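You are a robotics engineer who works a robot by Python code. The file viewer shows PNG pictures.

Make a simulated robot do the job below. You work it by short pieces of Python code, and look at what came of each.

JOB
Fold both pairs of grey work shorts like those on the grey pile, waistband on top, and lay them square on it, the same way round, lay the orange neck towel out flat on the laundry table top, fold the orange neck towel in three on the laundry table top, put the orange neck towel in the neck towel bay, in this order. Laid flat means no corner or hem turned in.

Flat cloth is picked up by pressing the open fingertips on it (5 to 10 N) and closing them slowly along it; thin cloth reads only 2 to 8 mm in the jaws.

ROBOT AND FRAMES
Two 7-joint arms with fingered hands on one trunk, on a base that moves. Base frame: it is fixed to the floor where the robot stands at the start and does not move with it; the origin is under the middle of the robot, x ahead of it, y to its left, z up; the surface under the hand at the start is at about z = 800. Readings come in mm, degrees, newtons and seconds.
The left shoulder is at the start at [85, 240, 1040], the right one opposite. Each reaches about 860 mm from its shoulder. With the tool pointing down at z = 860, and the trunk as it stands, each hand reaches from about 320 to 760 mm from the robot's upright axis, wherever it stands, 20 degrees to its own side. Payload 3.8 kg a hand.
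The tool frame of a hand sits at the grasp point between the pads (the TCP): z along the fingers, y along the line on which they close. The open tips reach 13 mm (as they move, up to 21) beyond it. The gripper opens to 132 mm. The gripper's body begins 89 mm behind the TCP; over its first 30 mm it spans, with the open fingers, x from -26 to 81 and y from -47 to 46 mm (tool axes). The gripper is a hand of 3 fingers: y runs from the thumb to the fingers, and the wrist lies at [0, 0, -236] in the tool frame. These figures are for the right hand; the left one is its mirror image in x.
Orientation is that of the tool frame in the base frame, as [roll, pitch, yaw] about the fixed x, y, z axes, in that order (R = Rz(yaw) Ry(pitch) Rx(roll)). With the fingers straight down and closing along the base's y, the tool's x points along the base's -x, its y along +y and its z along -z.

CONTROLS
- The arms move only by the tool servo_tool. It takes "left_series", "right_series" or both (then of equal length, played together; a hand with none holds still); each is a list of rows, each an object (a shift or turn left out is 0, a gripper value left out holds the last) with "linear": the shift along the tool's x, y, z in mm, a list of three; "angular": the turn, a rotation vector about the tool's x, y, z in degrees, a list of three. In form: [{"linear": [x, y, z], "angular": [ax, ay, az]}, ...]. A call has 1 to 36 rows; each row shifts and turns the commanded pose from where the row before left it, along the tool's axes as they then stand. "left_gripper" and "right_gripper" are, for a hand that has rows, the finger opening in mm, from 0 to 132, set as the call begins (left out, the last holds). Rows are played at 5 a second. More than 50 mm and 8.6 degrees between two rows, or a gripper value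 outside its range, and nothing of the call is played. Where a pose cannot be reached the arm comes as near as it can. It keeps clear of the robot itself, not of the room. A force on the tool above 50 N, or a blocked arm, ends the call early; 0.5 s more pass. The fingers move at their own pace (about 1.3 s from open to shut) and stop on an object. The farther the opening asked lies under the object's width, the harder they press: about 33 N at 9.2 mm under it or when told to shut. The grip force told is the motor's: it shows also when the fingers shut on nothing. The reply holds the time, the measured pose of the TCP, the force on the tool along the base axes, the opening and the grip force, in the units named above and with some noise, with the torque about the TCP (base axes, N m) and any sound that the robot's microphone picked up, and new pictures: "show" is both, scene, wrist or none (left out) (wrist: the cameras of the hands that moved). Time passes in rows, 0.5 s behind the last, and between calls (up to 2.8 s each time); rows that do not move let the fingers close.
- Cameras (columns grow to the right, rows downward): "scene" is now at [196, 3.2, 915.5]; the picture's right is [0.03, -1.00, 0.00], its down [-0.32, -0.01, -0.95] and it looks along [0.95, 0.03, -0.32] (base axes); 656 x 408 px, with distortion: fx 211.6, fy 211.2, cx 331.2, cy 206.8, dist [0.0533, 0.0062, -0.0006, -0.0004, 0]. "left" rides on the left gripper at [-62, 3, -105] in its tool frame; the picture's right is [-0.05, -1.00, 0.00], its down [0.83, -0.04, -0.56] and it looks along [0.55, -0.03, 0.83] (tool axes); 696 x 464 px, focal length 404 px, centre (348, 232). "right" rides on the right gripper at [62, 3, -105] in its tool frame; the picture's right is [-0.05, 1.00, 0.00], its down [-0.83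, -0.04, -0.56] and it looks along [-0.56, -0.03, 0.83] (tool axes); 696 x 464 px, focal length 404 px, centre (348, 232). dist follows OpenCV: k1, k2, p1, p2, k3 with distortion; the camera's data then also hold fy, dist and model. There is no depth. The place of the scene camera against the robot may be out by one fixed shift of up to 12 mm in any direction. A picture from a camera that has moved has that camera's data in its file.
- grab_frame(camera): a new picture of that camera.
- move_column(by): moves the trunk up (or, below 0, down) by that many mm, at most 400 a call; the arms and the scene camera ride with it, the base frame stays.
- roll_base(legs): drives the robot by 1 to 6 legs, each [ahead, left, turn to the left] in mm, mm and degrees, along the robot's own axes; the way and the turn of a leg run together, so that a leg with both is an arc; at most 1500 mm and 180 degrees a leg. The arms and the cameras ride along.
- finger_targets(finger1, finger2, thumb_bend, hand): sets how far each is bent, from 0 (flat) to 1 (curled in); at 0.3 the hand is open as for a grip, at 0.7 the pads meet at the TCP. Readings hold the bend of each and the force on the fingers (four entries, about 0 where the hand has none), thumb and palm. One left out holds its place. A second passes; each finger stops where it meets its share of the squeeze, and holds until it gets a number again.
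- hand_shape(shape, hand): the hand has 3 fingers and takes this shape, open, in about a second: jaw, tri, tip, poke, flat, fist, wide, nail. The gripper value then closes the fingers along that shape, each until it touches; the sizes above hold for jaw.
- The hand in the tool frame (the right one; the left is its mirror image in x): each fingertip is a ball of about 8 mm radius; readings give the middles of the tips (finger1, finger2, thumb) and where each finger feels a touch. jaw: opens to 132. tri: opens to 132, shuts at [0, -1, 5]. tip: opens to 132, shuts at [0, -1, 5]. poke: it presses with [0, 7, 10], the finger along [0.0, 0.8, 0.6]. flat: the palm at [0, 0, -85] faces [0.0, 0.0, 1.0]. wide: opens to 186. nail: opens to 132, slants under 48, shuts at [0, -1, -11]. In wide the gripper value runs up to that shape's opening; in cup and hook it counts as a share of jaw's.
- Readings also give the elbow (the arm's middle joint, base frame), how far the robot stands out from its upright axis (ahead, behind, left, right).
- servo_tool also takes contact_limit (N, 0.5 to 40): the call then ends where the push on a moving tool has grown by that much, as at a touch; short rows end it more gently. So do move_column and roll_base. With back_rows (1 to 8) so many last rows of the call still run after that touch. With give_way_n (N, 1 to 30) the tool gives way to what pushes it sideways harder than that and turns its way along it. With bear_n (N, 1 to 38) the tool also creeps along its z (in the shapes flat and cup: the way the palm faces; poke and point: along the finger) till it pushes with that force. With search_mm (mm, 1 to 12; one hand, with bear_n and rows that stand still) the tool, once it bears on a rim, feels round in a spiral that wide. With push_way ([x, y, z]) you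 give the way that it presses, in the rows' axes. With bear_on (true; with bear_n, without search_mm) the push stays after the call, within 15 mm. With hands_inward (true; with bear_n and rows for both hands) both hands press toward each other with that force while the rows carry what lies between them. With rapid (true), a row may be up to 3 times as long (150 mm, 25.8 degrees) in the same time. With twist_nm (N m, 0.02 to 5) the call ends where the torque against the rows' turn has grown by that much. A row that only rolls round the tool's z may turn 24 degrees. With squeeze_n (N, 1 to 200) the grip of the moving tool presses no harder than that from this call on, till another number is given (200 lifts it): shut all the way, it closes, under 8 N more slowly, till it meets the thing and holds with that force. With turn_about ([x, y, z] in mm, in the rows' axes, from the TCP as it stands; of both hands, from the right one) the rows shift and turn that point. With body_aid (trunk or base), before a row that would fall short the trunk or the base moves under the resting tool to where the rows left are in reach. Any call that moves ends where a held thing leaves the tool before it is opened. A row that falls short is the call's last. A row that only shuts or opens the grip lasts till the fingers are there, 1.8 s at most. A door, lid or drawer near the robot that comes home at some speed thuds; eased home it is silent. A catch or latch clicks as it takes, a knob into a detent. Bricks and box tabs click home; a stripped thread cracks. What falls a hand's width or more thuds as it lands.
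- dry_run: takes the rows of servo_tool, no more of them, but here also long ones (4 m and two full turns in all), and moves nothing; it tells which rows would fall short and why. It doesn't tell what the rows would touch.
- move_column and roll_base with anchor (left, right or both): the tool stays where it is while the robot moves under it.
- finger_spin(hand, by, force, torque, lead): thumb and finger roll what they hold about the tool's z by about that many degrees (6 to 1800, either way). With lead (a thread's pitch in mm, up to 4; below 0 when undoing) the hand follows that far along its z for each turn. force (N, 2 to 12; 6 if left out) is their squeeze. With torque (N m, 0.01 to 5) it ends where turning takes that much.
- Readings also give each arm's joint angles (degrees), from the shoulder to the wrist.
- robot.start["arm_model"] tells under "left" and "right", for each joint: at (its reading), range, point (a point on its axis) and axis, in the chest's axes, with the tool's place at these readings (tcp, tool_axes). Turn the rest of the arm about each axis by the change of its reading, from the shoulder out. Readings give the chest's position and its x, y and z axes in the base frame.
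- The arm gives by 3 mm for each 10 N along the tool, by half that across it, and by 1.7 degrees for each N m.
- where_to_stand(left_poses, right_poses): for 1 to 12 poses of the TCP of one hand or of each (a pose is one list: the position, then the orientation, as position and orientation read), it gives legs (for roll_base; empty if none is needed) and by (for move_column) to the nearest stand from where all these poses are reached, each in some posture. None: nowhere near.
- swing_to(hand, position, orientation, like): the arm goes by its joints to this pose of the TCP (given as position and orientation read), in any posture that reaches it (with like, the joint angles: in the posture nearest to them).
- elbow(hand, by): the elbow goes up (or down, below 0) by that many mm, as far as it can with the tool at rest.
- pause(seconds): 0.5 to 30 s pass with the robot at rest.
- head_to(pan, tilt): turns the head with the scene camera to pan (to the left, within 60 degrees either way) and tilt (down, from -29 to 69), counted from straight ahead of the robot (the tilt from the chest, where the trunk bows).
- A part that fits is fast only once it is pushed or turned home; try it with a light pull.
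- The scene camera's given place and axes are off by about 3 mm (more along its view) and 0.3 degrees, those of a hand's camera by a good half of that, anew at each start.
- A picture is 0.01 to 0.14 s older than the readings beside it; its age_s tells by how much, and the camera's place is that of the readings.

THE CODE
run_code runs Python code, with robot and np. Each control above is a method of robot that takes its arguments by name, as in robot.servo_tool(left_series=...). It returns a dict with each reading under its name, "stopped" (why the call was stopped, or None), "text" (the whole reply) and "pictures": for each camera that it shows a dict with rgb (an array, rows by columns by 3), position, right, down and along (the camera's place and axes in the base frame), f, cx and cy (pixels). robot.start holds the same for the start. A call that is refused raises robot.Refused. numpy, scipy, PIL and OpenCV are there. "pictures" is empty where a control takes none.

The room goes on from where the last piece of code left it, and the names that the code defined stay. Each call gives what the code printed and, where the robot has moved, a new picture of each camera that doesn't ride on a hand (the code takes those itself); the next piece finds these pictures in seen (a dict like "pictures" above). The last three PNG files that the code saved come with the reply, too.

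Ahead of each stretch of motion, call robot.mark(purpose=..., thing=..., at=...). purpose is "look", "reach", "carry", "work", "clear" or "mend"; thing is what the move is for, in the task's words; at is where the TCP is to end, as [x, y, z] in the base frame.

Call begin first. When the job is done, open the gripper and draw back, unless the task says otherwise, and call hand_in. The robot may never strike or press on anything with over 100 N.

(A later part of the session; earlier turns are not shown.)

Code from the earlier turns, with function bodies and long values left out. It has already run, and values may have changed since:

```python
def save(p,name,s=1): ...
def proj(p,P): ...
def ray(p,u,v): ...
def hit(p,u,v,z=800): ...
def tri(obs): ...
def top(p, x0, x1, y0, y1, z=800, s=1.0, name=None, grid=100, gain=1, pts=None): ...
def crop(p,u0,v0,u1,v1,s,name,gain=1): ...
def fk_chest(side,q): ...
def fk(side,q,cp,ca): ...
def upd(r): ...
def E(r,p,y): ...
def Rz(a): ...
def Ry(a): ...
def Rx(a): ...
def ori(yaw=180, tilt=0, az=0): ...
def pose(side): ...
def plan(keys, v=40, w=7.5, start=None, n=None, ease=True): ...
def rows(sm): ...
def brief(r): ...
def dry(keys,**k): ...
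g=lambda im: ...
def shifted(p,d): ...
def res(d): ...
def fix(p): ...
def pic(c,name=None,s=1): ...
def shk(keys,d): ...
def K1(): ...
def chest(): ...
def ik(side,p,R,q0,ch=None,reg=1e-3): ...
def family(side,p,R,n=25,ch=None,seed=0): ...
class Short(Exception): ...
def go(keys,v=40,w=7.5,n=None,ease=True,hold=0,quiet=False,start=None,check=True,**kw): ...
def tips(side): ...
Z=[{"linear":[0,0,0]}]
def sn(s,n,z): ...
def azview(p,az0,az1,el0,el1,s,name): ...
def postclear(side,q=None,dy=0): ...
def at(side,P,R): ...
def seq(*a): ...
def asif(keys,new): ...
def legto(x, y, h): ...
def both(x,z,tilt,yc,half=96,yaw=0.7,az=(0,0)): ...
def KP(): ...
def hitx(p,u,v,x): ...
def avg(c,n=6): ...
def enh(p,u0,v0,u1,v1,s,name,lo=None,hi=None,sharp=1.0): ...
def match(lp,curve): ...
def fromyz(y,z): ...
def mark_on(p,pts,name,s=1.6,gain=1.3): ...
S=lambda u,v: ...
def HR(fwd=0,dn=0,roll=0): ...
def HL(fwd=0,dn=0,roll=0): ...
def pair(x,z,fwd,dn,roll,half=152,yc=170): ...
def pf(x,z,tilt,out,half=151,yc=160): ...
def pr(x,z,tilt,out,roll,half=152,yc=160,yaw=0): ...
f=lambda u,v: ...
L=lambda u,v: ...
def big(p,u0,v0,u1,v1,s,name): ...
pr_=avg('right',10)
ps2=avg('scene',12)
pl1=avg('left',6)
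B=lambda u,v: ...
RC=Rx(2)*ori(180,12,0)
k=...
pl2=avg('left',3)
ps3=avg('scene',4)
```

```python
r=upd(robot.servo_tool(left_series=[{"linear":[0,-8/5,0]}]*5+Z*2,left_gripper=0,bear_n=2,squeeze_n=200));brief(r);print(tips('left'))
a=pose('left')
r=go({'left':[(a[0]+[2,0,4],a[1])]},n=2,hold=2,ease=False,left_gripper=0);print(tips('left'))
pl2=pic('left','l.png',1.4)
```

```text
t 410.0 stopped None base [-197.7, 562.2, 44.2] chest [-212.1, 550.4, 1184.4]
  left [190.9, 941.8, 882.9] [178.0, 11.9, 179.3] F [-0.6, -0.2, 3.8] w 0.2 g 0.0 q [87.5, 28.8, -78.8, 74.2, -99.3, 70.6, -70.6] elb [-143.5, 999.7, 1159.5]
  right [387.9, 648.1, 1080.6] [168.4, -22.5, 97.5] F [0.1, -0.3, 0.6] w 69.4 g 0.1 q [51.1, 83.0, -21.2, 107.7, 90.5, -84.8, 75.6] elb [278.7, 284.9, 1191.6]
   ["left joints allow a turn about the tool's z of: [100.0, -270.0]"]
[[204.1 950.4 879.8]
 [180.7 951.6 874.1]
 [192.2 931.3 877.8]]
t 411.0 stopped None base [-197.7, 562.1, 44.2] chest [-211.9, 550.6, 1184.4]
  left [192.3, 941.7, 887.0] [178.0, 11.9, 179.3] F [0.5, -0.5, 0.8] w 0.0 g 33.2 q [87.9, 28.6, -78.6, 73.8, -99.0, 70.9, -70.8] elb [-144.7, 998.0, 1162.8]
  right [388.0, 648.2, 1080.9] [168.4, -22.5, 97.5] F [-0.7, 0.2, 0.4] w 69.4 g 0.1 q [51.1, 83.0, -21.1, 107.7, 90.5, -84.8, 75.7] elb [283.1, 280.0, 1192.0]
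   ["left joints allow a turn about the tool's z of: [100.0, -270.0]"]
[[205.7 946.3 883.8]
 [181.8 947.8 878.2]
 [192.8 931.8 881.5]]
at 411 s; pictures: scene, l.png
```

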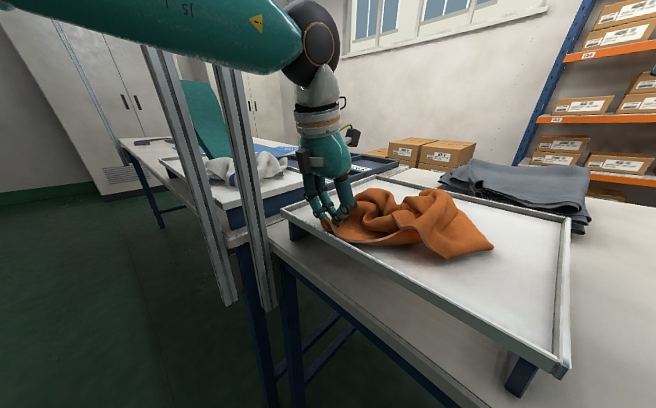

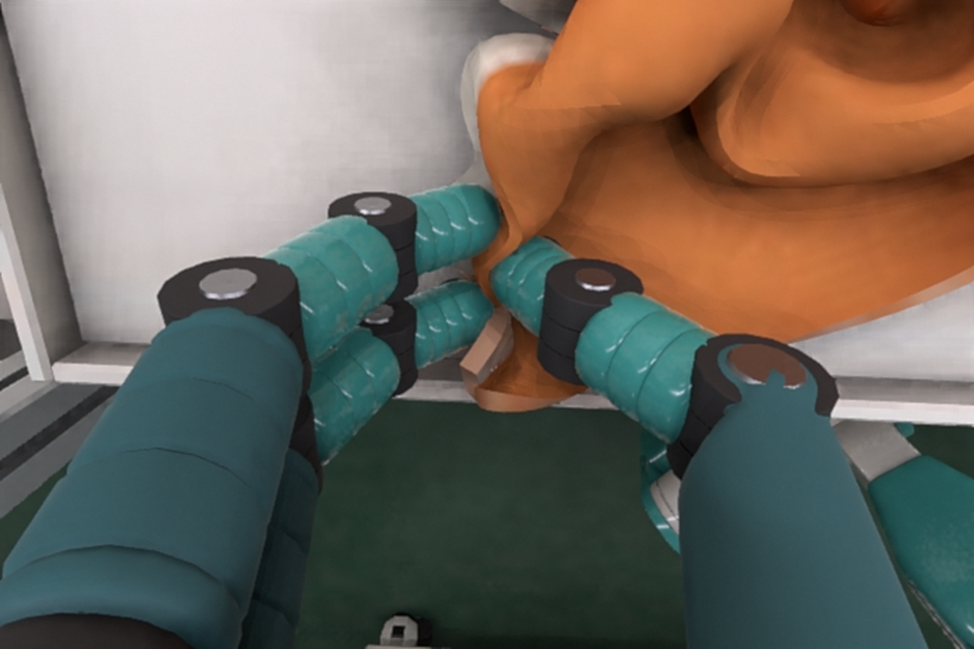

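```python
robot.mark(purpose='carry',thing='orange neck towel',at=[320,850,1350])
k={'left':[([205,935,960],ori(182,16,5)),([275,885,1150],ori(195,45,15)),([320,850,1350],ori(205,75,25))]}
r=go(k,v=40,hold=1);print(postclear('left'))
r=upd(robot.head_to(pan=-10,tilt=-5))
ps=avg('scene',4);save(ps,'s.png',2)
```

```text
t 414.2 stopped None base [-197.7, 562.1, 44.2] chest [-211.8, 550.4, 1184.4]
  left [320.1, 853.8, 1351.3] [-179.5, 75.1, -154.5] F [0.1, 0.1, -0.6] w 0.0 g 32.7 q [119.7, 26.5, -66.2, 83.4, -136.9, 71.8, -17.0] elb [-120.2, 937.3, 1343.2]
  right [388.2, 648.1, 1080.6] [168.4, -22.5, 97.5] F [0.3, -0.9, -0.7] w 69.4 g 0.1 q [51.1, 83.0, -21.2, 107.7, 90.5, -84.8, 75.7] elb [283.1, 280.0, 1192.0]
   ["left joints allow a turn about the tool's z of: [190.0, -210.0]"]
220.0686808463354
at 416 s; pictures: scene, s.png
```

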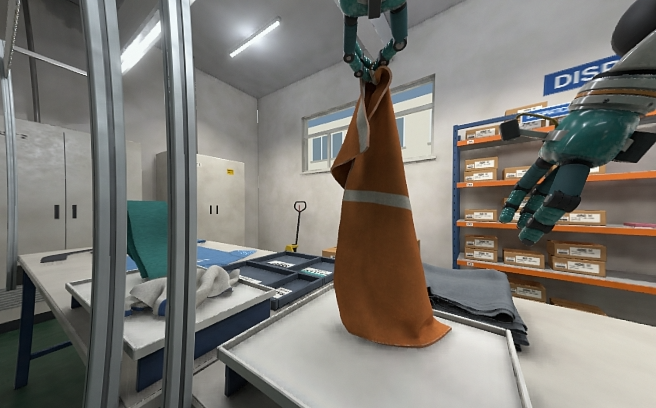

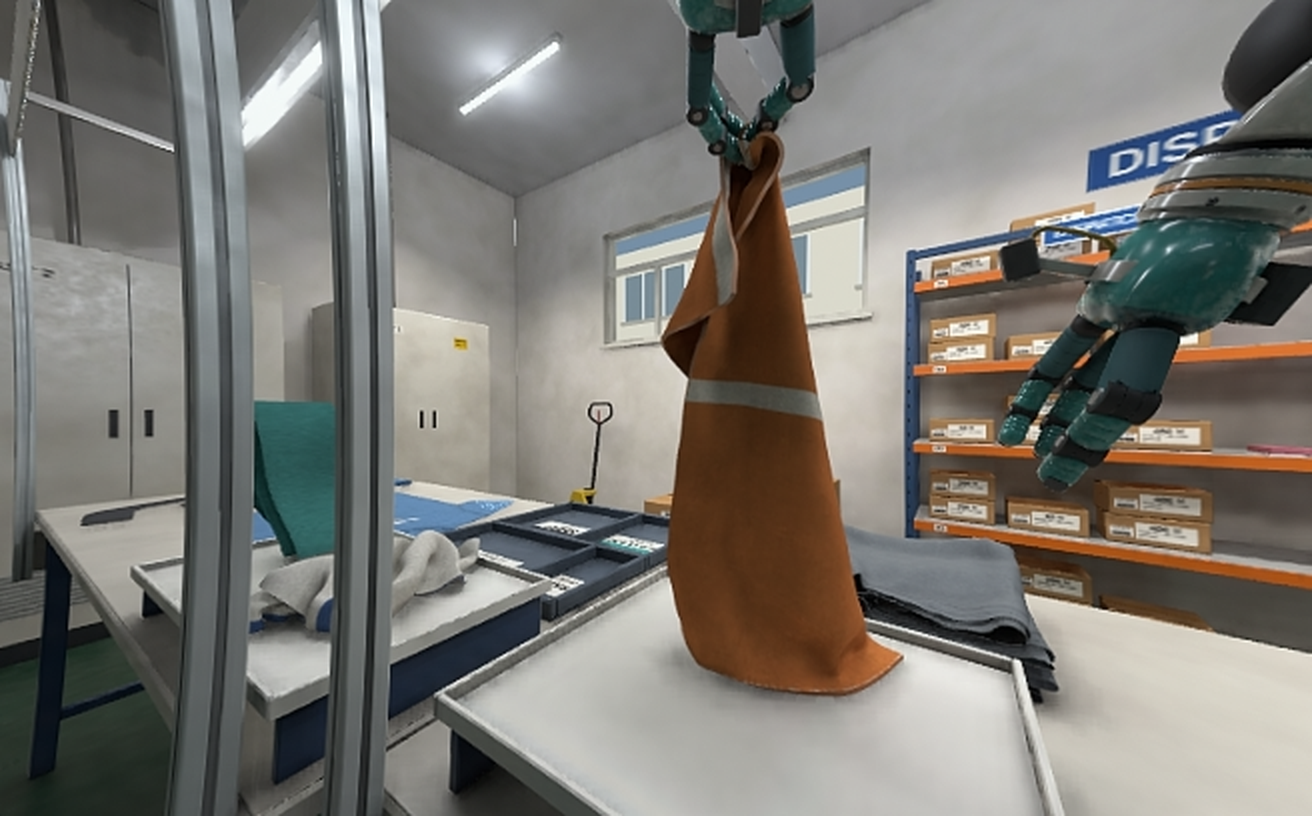

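```python
psA=ps
robot.mark(purpose='carry',thing='orange neck towel',at=[420,450,1480])
r=go({'left':[([310,825,1490],ori(208,88,28))]},v=35,hold=2)
ps=avg('scene',6);save(ps,'s.png',2);psB=ps
big(ps,300,20,480,360,3.5,'a.png');pl=pic('left','l.png',1.2);pr_=pic('right','r.png',1.2)
```

```text
t 417.8 stopped None base [-197.7, 562.1, 44.2] chest [-211.9, 550.6, 1184.4]
  left [312.1, 823.5, 1488.8] [-179.0, 87.8, -151.2] F [0.8, 0.0, -0.6] w 0.0 g 33.1 q [131.2, 23.1, -64.1, 72.6, -140.6, 72.0, -18.8] elb [-119.4, 882.4, 1395.4]
  right [388.0, 648.3, 1080.7] [168.4, -22.5, 97.5] F [0.0, -0.8, 0.4] w 69.4 g 0.1 q [51.1, 83.0, -21.2, 107.7, 90.5, -84.8, 75.6] elb [283.1, 280.0, 1192.0]
   ["left joints allow a turn about the tool's z of: [170.0, -210.0]"]
at 420 s; pictures: scene, a.png, l.png, r.png
```

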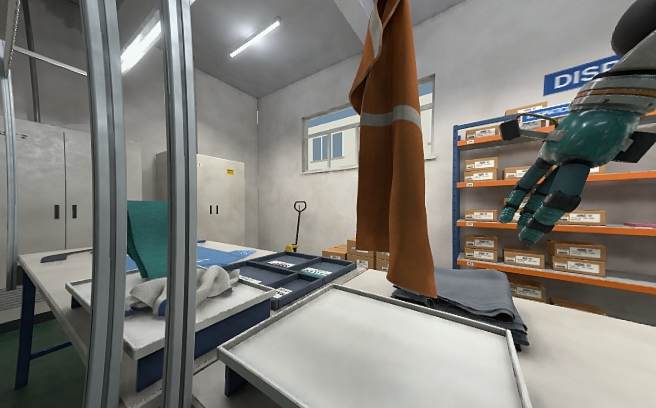

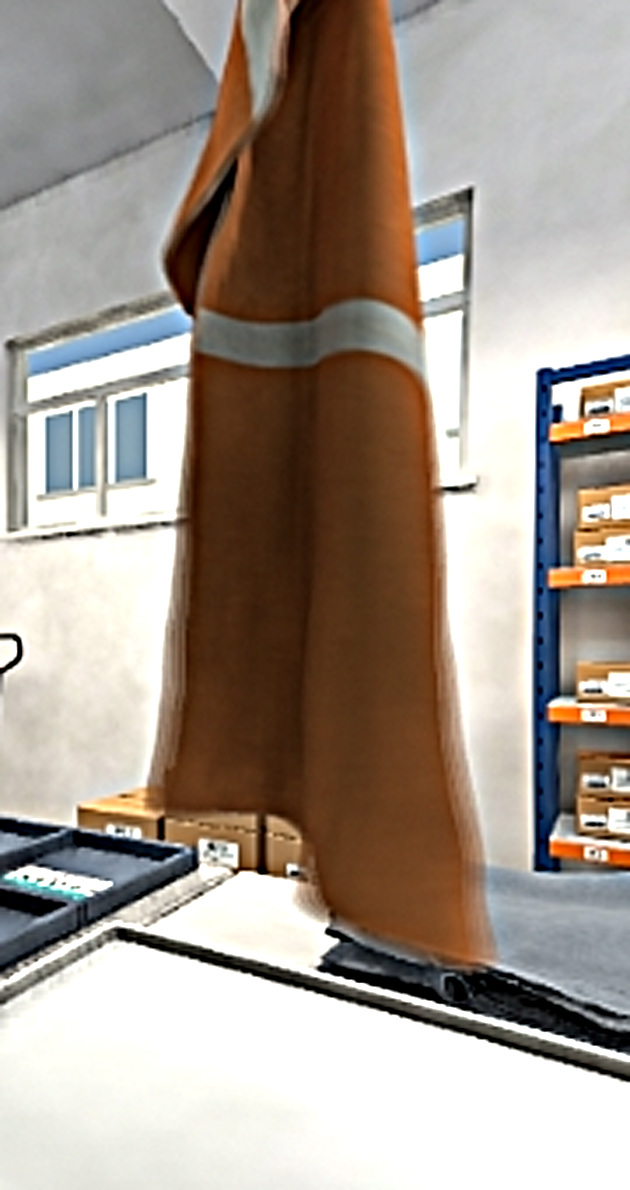

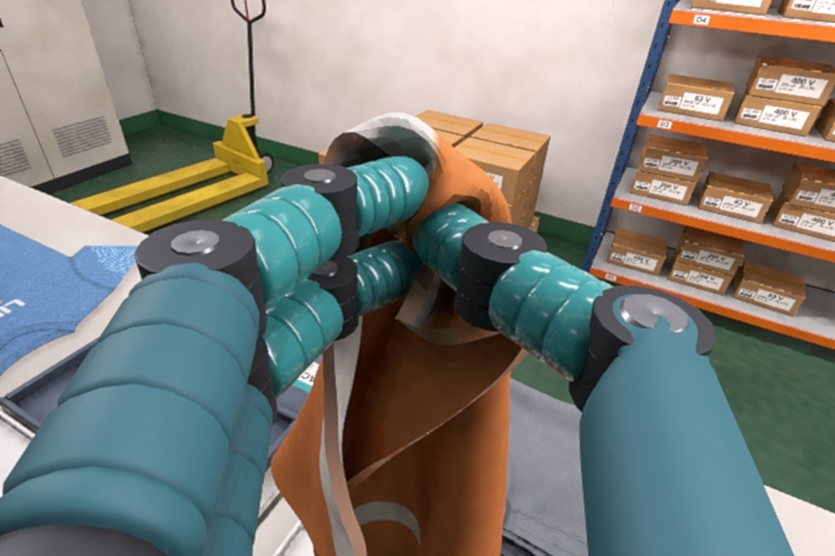

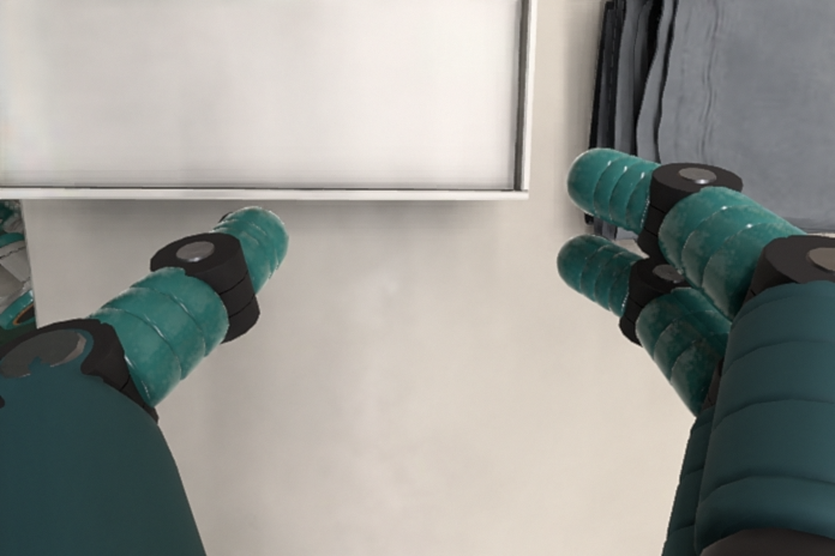

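```python
r=upd(robot.roll_base(legs=[[-27,-434,-44.2]]));brief(r);print(postclear('right'))
r=upd(robot.head_to(pan=-10,tilt=-15))
ps=pic('scene','s.png',2)
```

```text
t 427.3 stopped None base [-62.6, 171.7, 1.4] chest [-81.2, 171.4, 1184.1]
  left [487.2, 12.7, 1489.0] [-178.9, 87.8, 165.8] F [0.0, 0.8, -0.9] w 0.0 g 32.9 q [131.2, 23.1, -64.1, 72.8, -140.6, 72.1, -18.7] elb [213.2, 352.7, 1396.4]
  right [424.2, -166.5, 1080.3] [168.5, -22.7, 54.4] F [1.0, -1.6, -0.6] w 69.4 g 0.0 q [51.1, 83.0, -21.2, 107.7, 90.5, -84.8, 75.7] elb [98.0, -359.9, 1189.8]
234.12751557640277
at 428 s; pictures: scene, s.png
```

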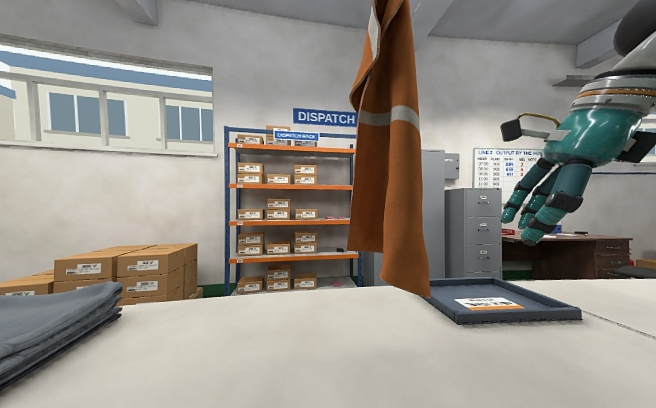

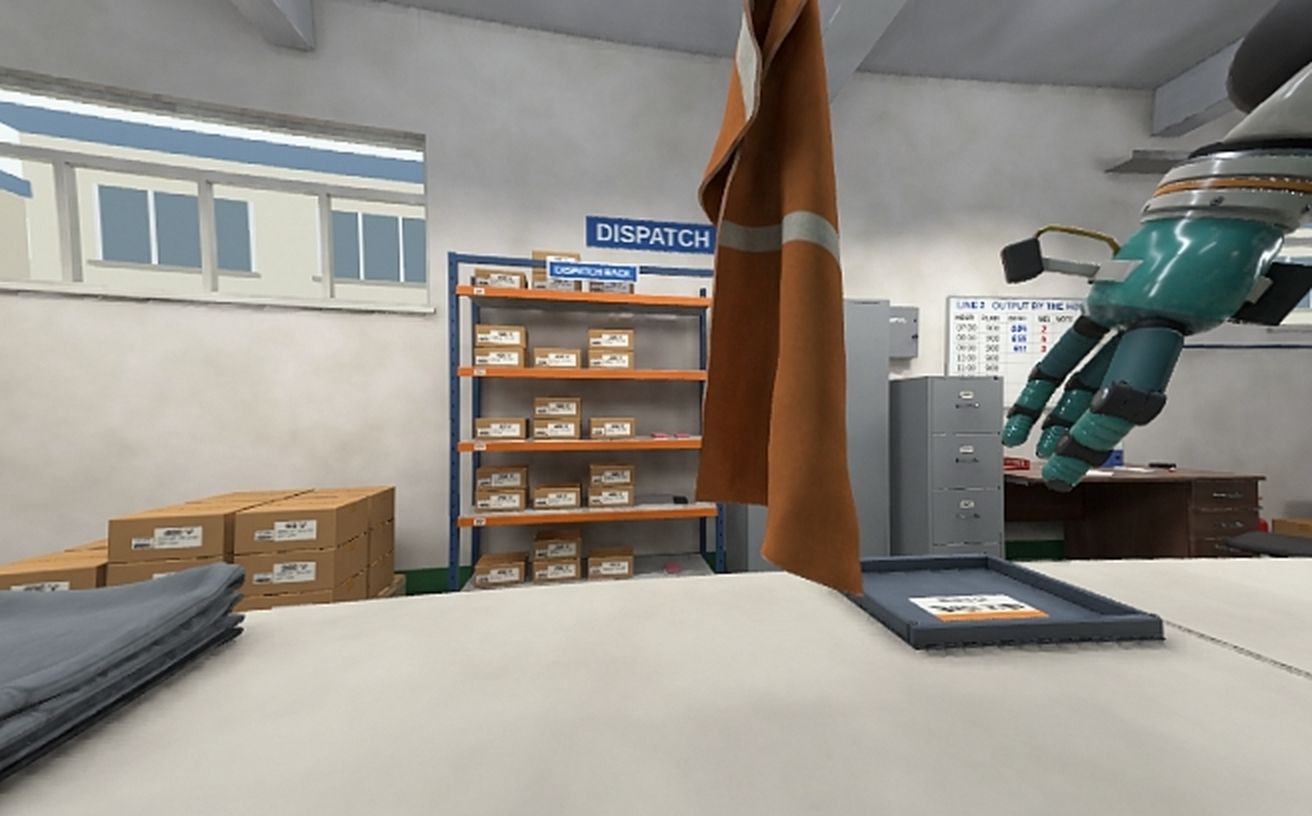

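```python
robot.mark(purpose='reach',thing='second corner of the orange neck towel',at=[470,-60,1230])
k={'left':[([540,220,1400],ori(92,82,0))],'right':[([450,-90,1200],ori(80,65,50))]}
r=go(k,v=22,w=5,hold=3)
ps=avg('scene',3);save(ps,'s.png',2);print(ps['position'],ps['along']);pl=pic('left','l.png',1.2);pr_=pic('right','r.png',1.2)
```

```text
t 433.0 stopped None base [-62.5, 171.6, 1.3] chest [-81.0, 171.6, 1184.1]
  left [539.1, 218.8, 1400.0] [97.8, 2.2, 90.0] F [0.6, -0.5, -0.6] w 0.0 g 32.8 q [132.4, 49.7, -88.0, 97.1, -133.0, 71.5, -90.4] elb [188.4, 492.4, 1415.2]
  right [451.6, -90.1, 1200.2] [133.3, -51.8, 103.8] F [0.0, 0.1, -0.9] w 69.4 g 0.0 q [37.8, 74.2, 2.9, 106.7, 105.5, -61.8, 43.5] elb [88.7, -362.4, 1135.4]
   ["left joints allow a turn about the tool's z of: [110.0, -300.0]", "right joints allow a turn about the tool's z of: [140.0, -210.0]"]
[ 149.08406237  161.12308295 1107.78433166] [ 9.886e-01 -1.503e-01 -5.000e-04]
at 434 s; pictures: scene, s.png, l.png, r.png
```

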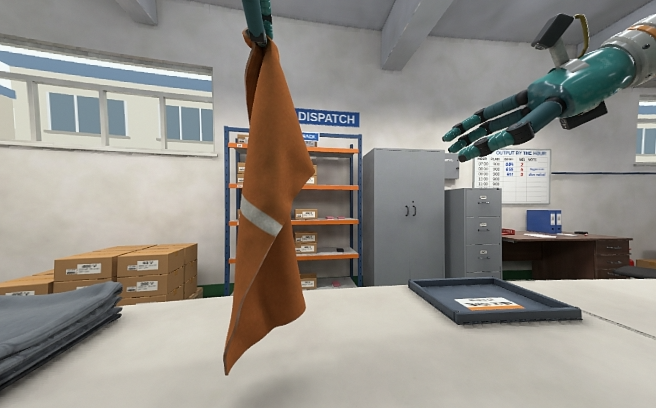

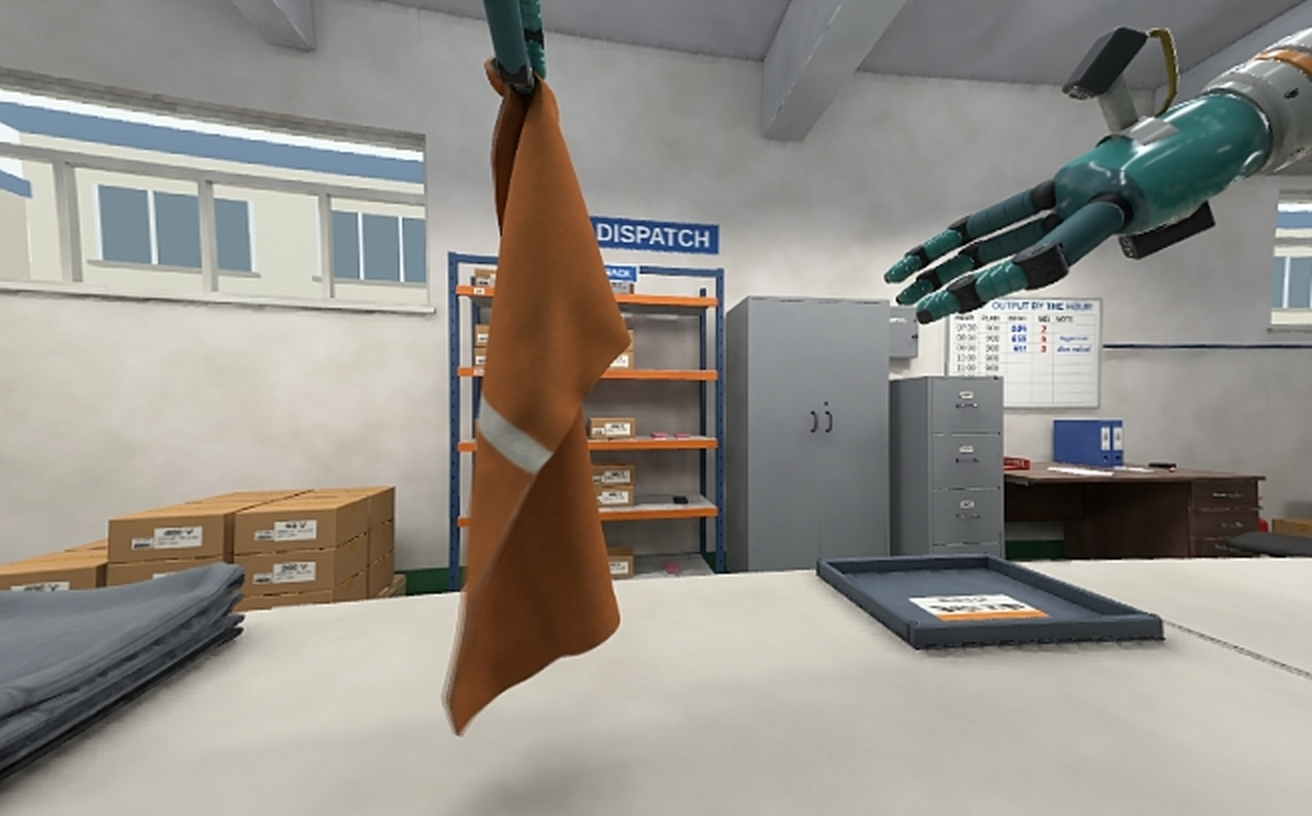

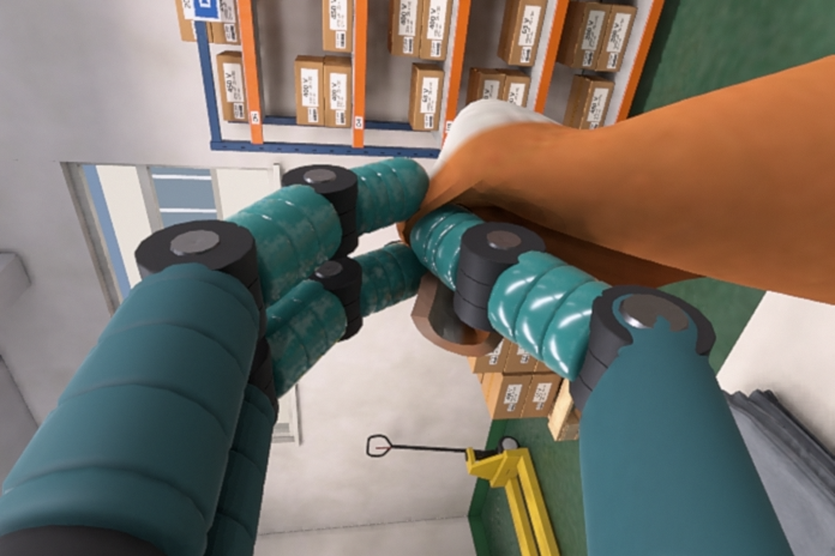

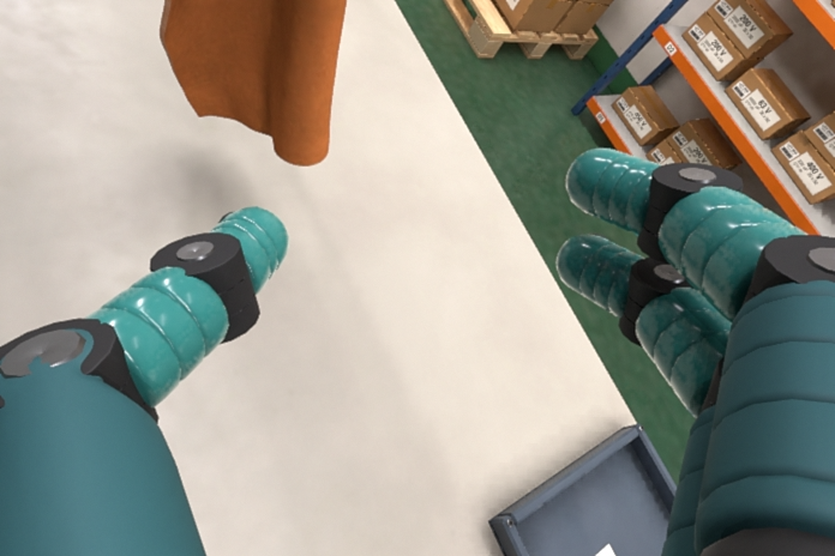

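```python
k={'left':[([510,215,1400],ori(62,82,-30))],'right':[([550,-50,1320],ori(65,80,62))]}
r=go(k,v=22,w=4,hold=4)
ps=avg('scene',2);save(ps,'s.png',2);pr_=pic('right','r.png',1.5)
```

```text
t 439.8 stopped None base [-62.5, 171.6, 1.3] chest [-81.6, 171.6, 1184.6]
  left [511.7, 216.9, 1400.4] [98.2, 2.0, 60.4] F [0.3, -0.4, -1.0] w 0.0 g 32.9 q [126.4, 66.8, -84.8, 104.7, -122.8, 36.4, -109.4] elb [155.0, 584.0, 1385.1]
  right [549.7, -49.6, 1319.9] [163.5, -79.5, 78.7] F [-0.8, 0.0, 0.5] w 69.4 g 0.1 q [70.0, 58.4, -9.3, 71.6, 113.5, -69.5, 50.0] elb [209.4, -277.8, 1169.9]
   ["left joints allow a turn about the tool's z of: [130.0, -350.0]", "right joints allow a turn about the tool's z of: [130.0, -220.0]"]
at 441 s; pictures: scene, s.png, r.png
```

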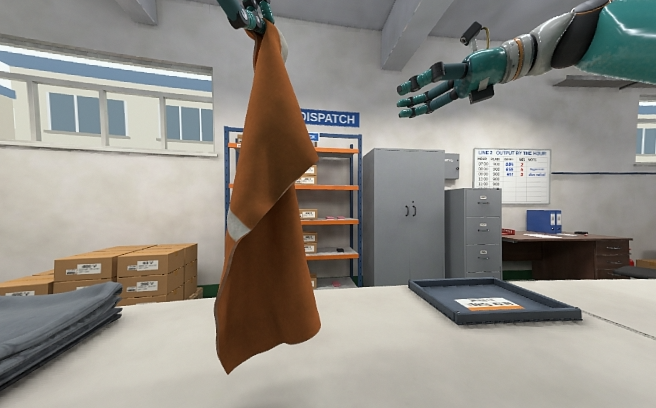

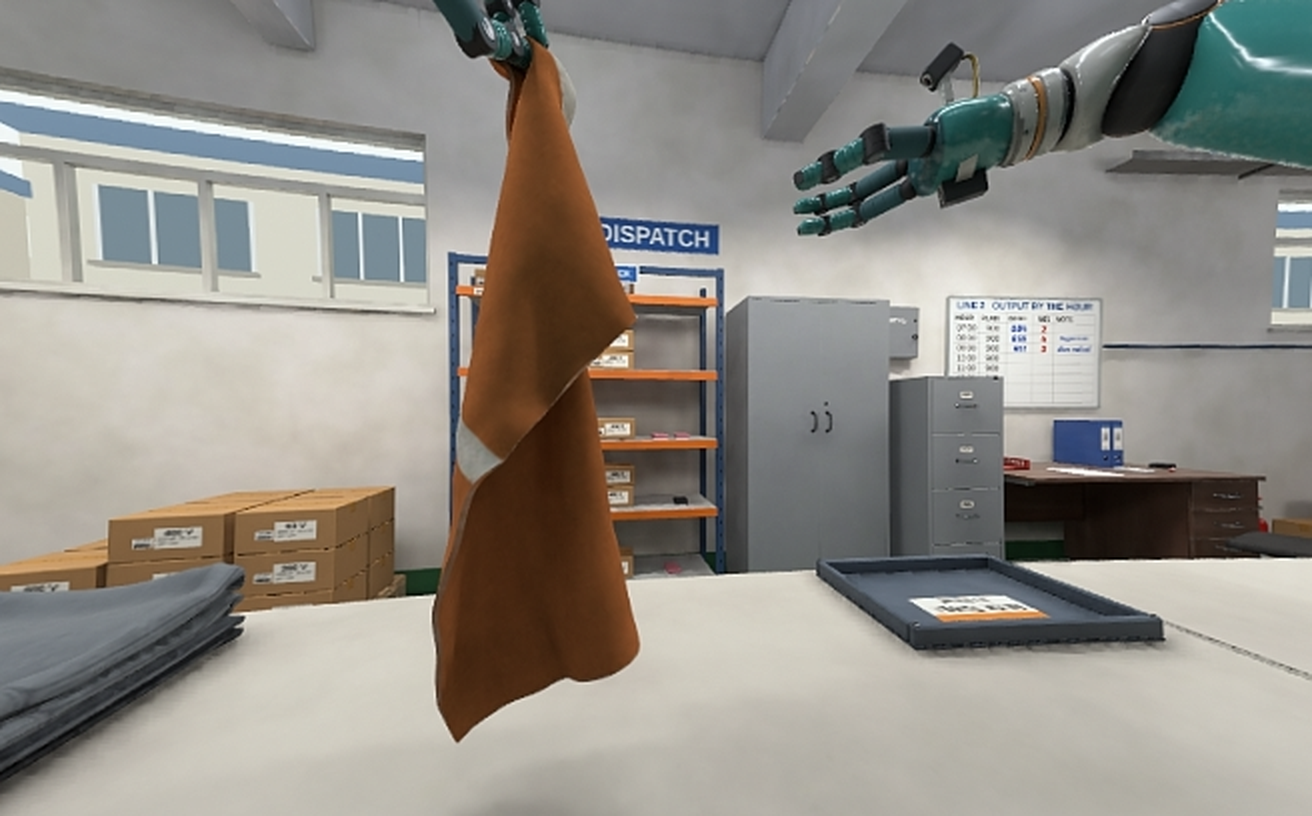

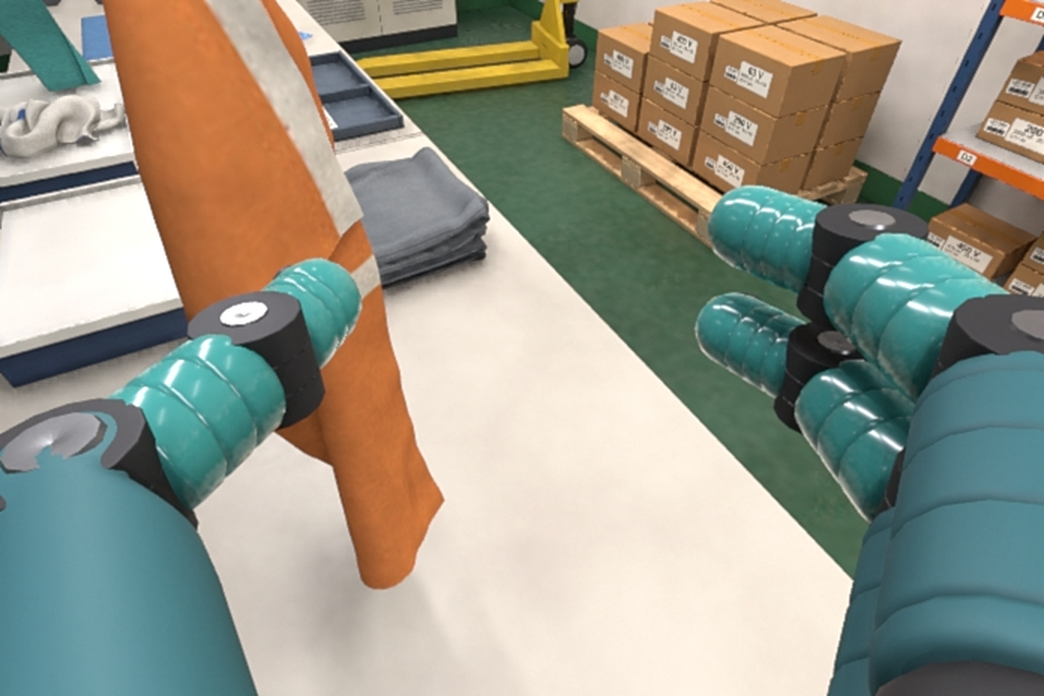

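```python
prA=pr_
k={'left':[([440,215,1400],ori(-3,82,-95))],'right':[([450,-30,1290],ori(88,80,88))]}
r=go(k,v=20,w=4,hold=6)
ps=avg('scene',2);save(ps,'s.png',2);pr_=pic('right','r.png',1.5)
```

```text
t 447.9 stopped None base [-62.5, 171.6, 1.3] chest [-80.9, 171.6, 1184.0]
  left [441.6, 212.9, 1400.1] [98.0, 2.2, -4.7] F [-0.7, -0.6, -0.7] w 0.0 g 33.2 q [135.8, 55.7, -124.5, 64.7, -142.5, -75.0, -85.7] elb [172.6, 530.5, 1411.8]
  right [449.1, -30.3, 1290.7] [178.8, -79.7, 89.2] F [0.2, -0.1, 0.1] w 69.4 g 0.0 q [65.6, 56.4, -5.3, 72.9, 130.5, -88.3, 42.8] elb [208.2, -277.6, 1146.6]
   ["left joints allow a turn about the tool's z of: [90.0, -260.0]", "right joints allow a turn about the tool's z of: [150.0, -220.0]"]
at 449 s; pictures: scene, s.png, r.png
```

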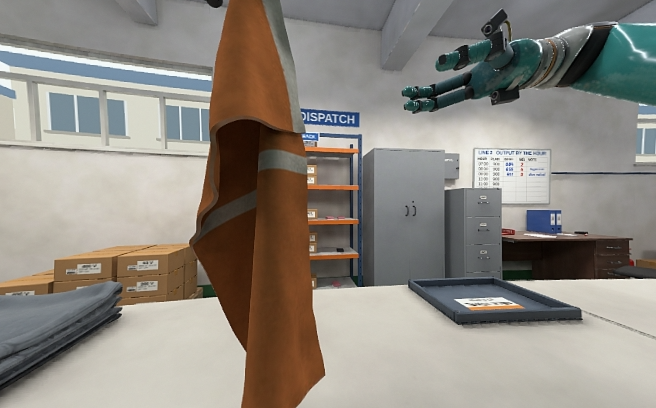

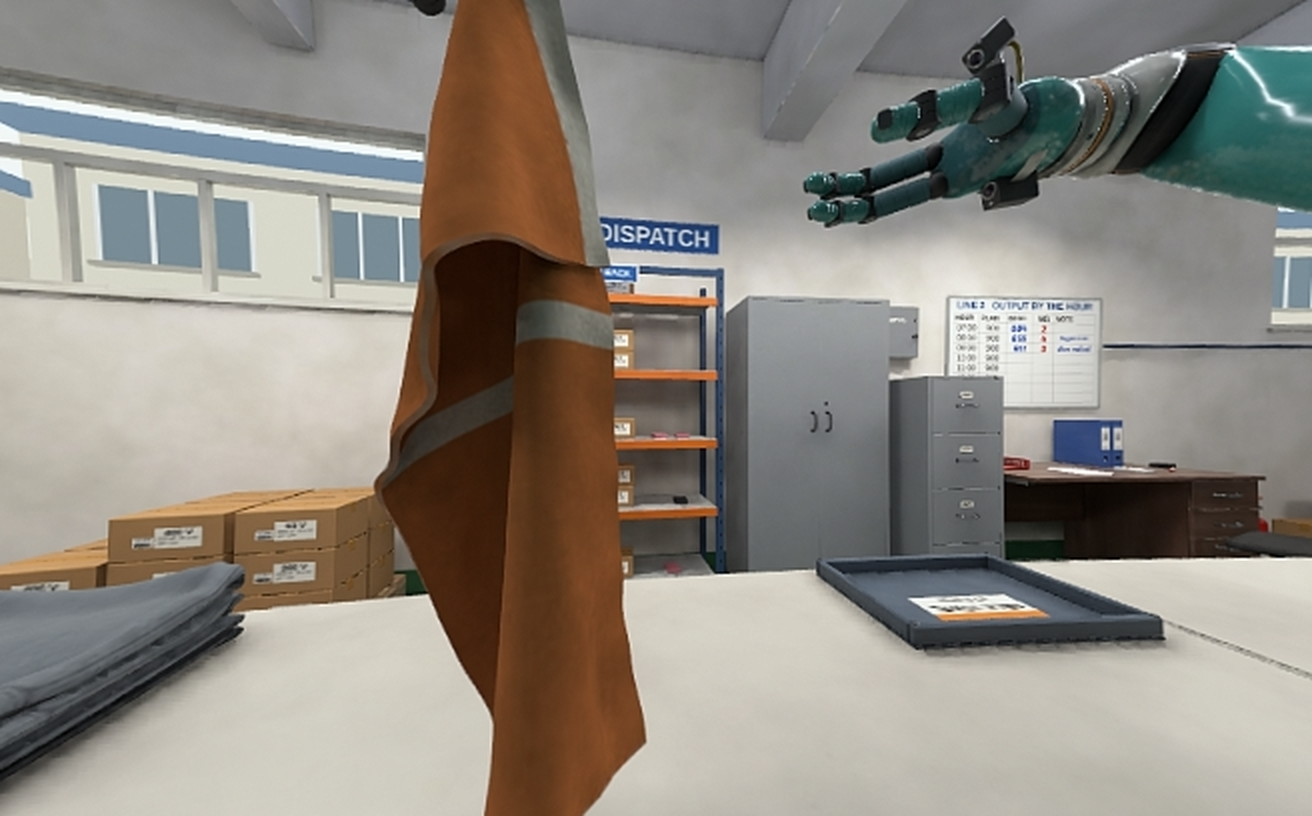

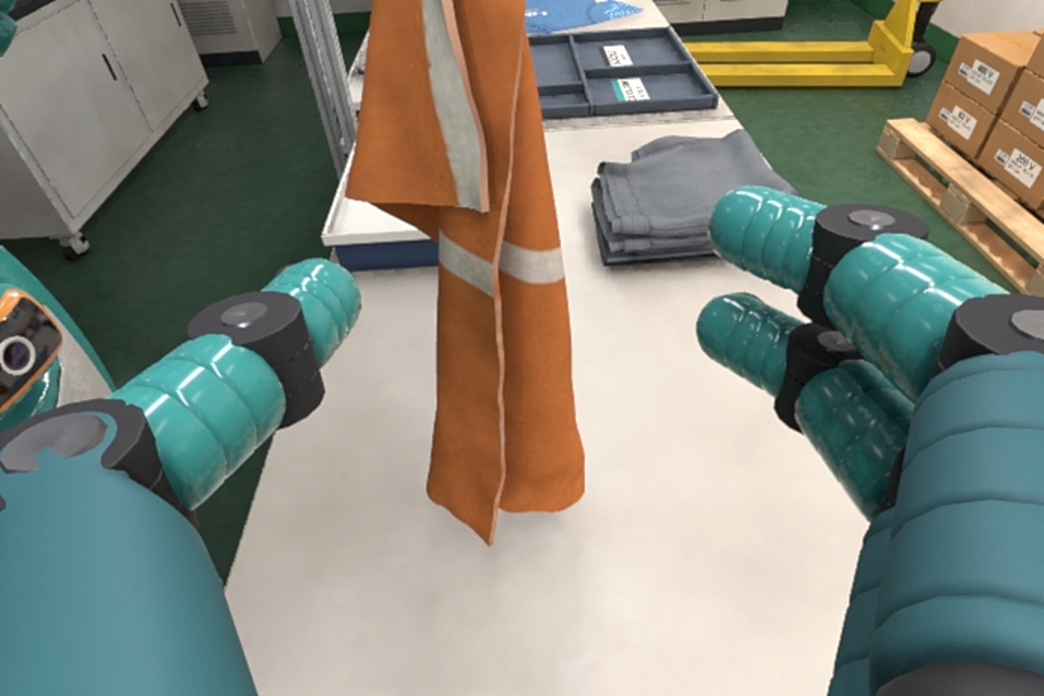

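```python
ps=avg('scene',4);pr_=avg('right',4)
big(pr_,210,0,400,220,5,'a.png');big(ps,200,0,330,200,6,'b.png')
R_=lambda u,v:(pr_,u/1.5,v/1.5);S_=lambda u,v:(ps,u/2,v/2)
print('C2',tri([R_(488,211),S_(608,267)]))
print('band in',tri([R_(457,206),S_(586,264)]))
print('apex',tri([R_(347,197),S_(478,235)]))
print('stripe at other edge',tri([R_(496,265),S_(612,318)]),tri([R_(496,296),S_(613,348)]))
print('bottom corner',tri([R_(491,546),S_(646,742)]))
def cross(p1,uv1,p2,curve):
    d=np.concatenate([np.linspace(curve[i],curve[i+1],40) for i in range(len(curve)-1)])
    o=np.array(p1['position']);r_=ray(p1,*uv1);r_=r_/np.linalg.norm(r_)
    ts=np.arange(80,700,1.);P=o+ts[:,None]*r_;q=proj(p2,P)
    e=np.min(np.linalg.norm(q[:,None]-d[None],axis=2),1);i=np.argmin(e);return P[i].round(),e[i].round(1)
cur=np.array([(608,267),(598,200),(585,140),(570,80),(560,0)])/2
for uv in [(484,150),(470,85),(455,20)]: print(cross(pr_,np.array(uv)/1.5,ps,cur))
```

```text
C2 (array([ 435.65099656,  153.79038889, 1204.54153719]), [array([-0.4, -1.1]), array([0.3, 0.6])])
band in (array([ 418.52240101,  167.87533848, 1200.02269881]), [array([-0.3, -0.7]), array([0.2, 0.5])])
apex (array([ 347.56822263,  212.09171829, 1185.0404056 ]), [array([-0.4, -0.5]), array([0.3, 0.6])])
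stripe at other edge (array([ 437.35462447,  151.27837489, 1171.48043303]), [array([-0.2, -0.8]), array([0.3, 0.4])]) (array([ 435.69347147,  150.42980591, 1150.74700347]), [array([-0.2, -1.2]), array([0.5, 0.6])])
bottom corner (array([413.26682022, 128.48410118, 904.98382266]), [array([ 0.8, -2.3]), array([2. , 1.6])])
(array([ 437.,  158., 1235.]), np.float64(0.2))
(array([ 433.,  164., 1264.]), np.float64(0.1))
(array([ 429.,  171., 1290.]), np.float64(0.4))
at 450 s; pictures: a.png, b.png
```

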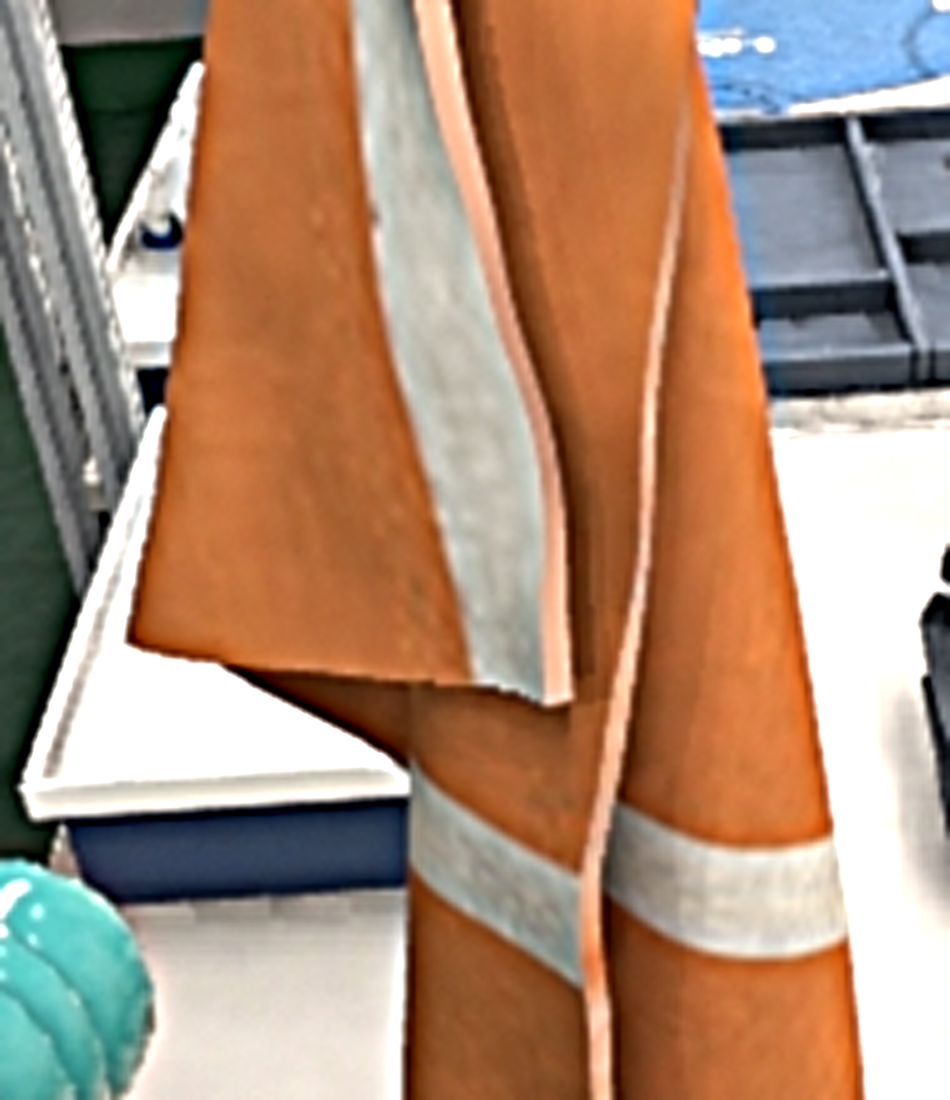

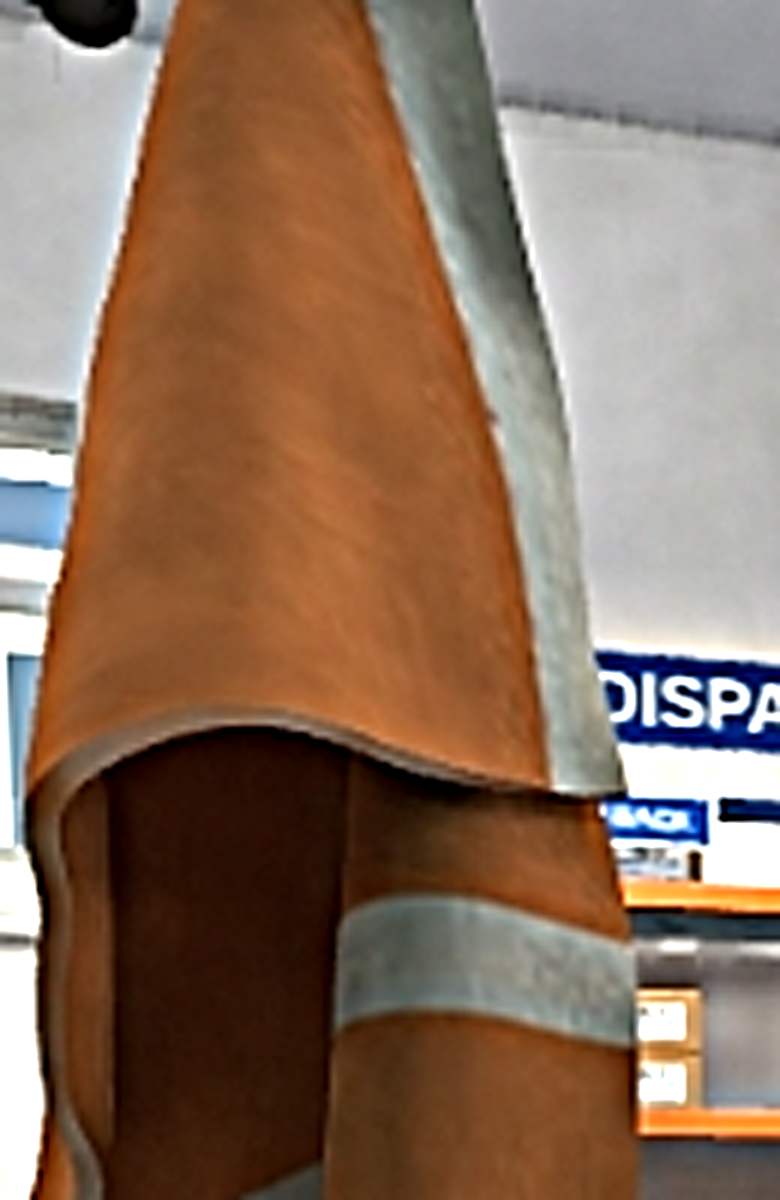

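```python
RG=ori(97,85,97)
def tcp_for_f(Pf,R,op): return np.array(Pf,float)-R.apply([0,op/2+8,5])
robot.mark(purpose='reach',thing='second corner of the orange neck towel',at=[412,175,1233])
r=go({'right':[(tcp_for_f([450,128,1277],RG,50),RG)]},v=30,hold=2,right_gripper=50);print(tips('right'))
prB=pr_;ps=avg('scene',2);pr_=avg('right',2);save(pr_,'r.png',1.5);big(ps,200,0,420,200,5,'b.png')
```

```text
t 451.7 stopped None base [-62.5, 171.6, 1.3] chest [-80.9, 171.5, 1184.0]
  left [441.5, 212.7, 1400.2] [98.0, 2.2, -4.7] F [-0.2, -0.1, -0.3] w 0.0 g 33.0 q [135.8, 55.7, -124.5, 64.7, -142.5, -75.0, -85.7] elb [172.6, 530.5, 1411.8]
  right [416.9, 119.0, 1276.9] [-179.8, -85.3, 97.0] F [-0.3, -0.7, 0.1] w 49.4 g 0.0 q [65.8, 42.1, -10.6, 85.2, 127.1, -75.7, 46.8] elb [241.2, -213.8, 1103.2]
   ["right joints allow a turn about the tool's z of: [150.0, -230.0]"]
[[ 448.4  128.8 1288.4]
 [ 449.3  126.7 1264.5]
 [ 382.4  118.5 1276.5]]
at 452 s; pictures: scene, r.png, b.png
```

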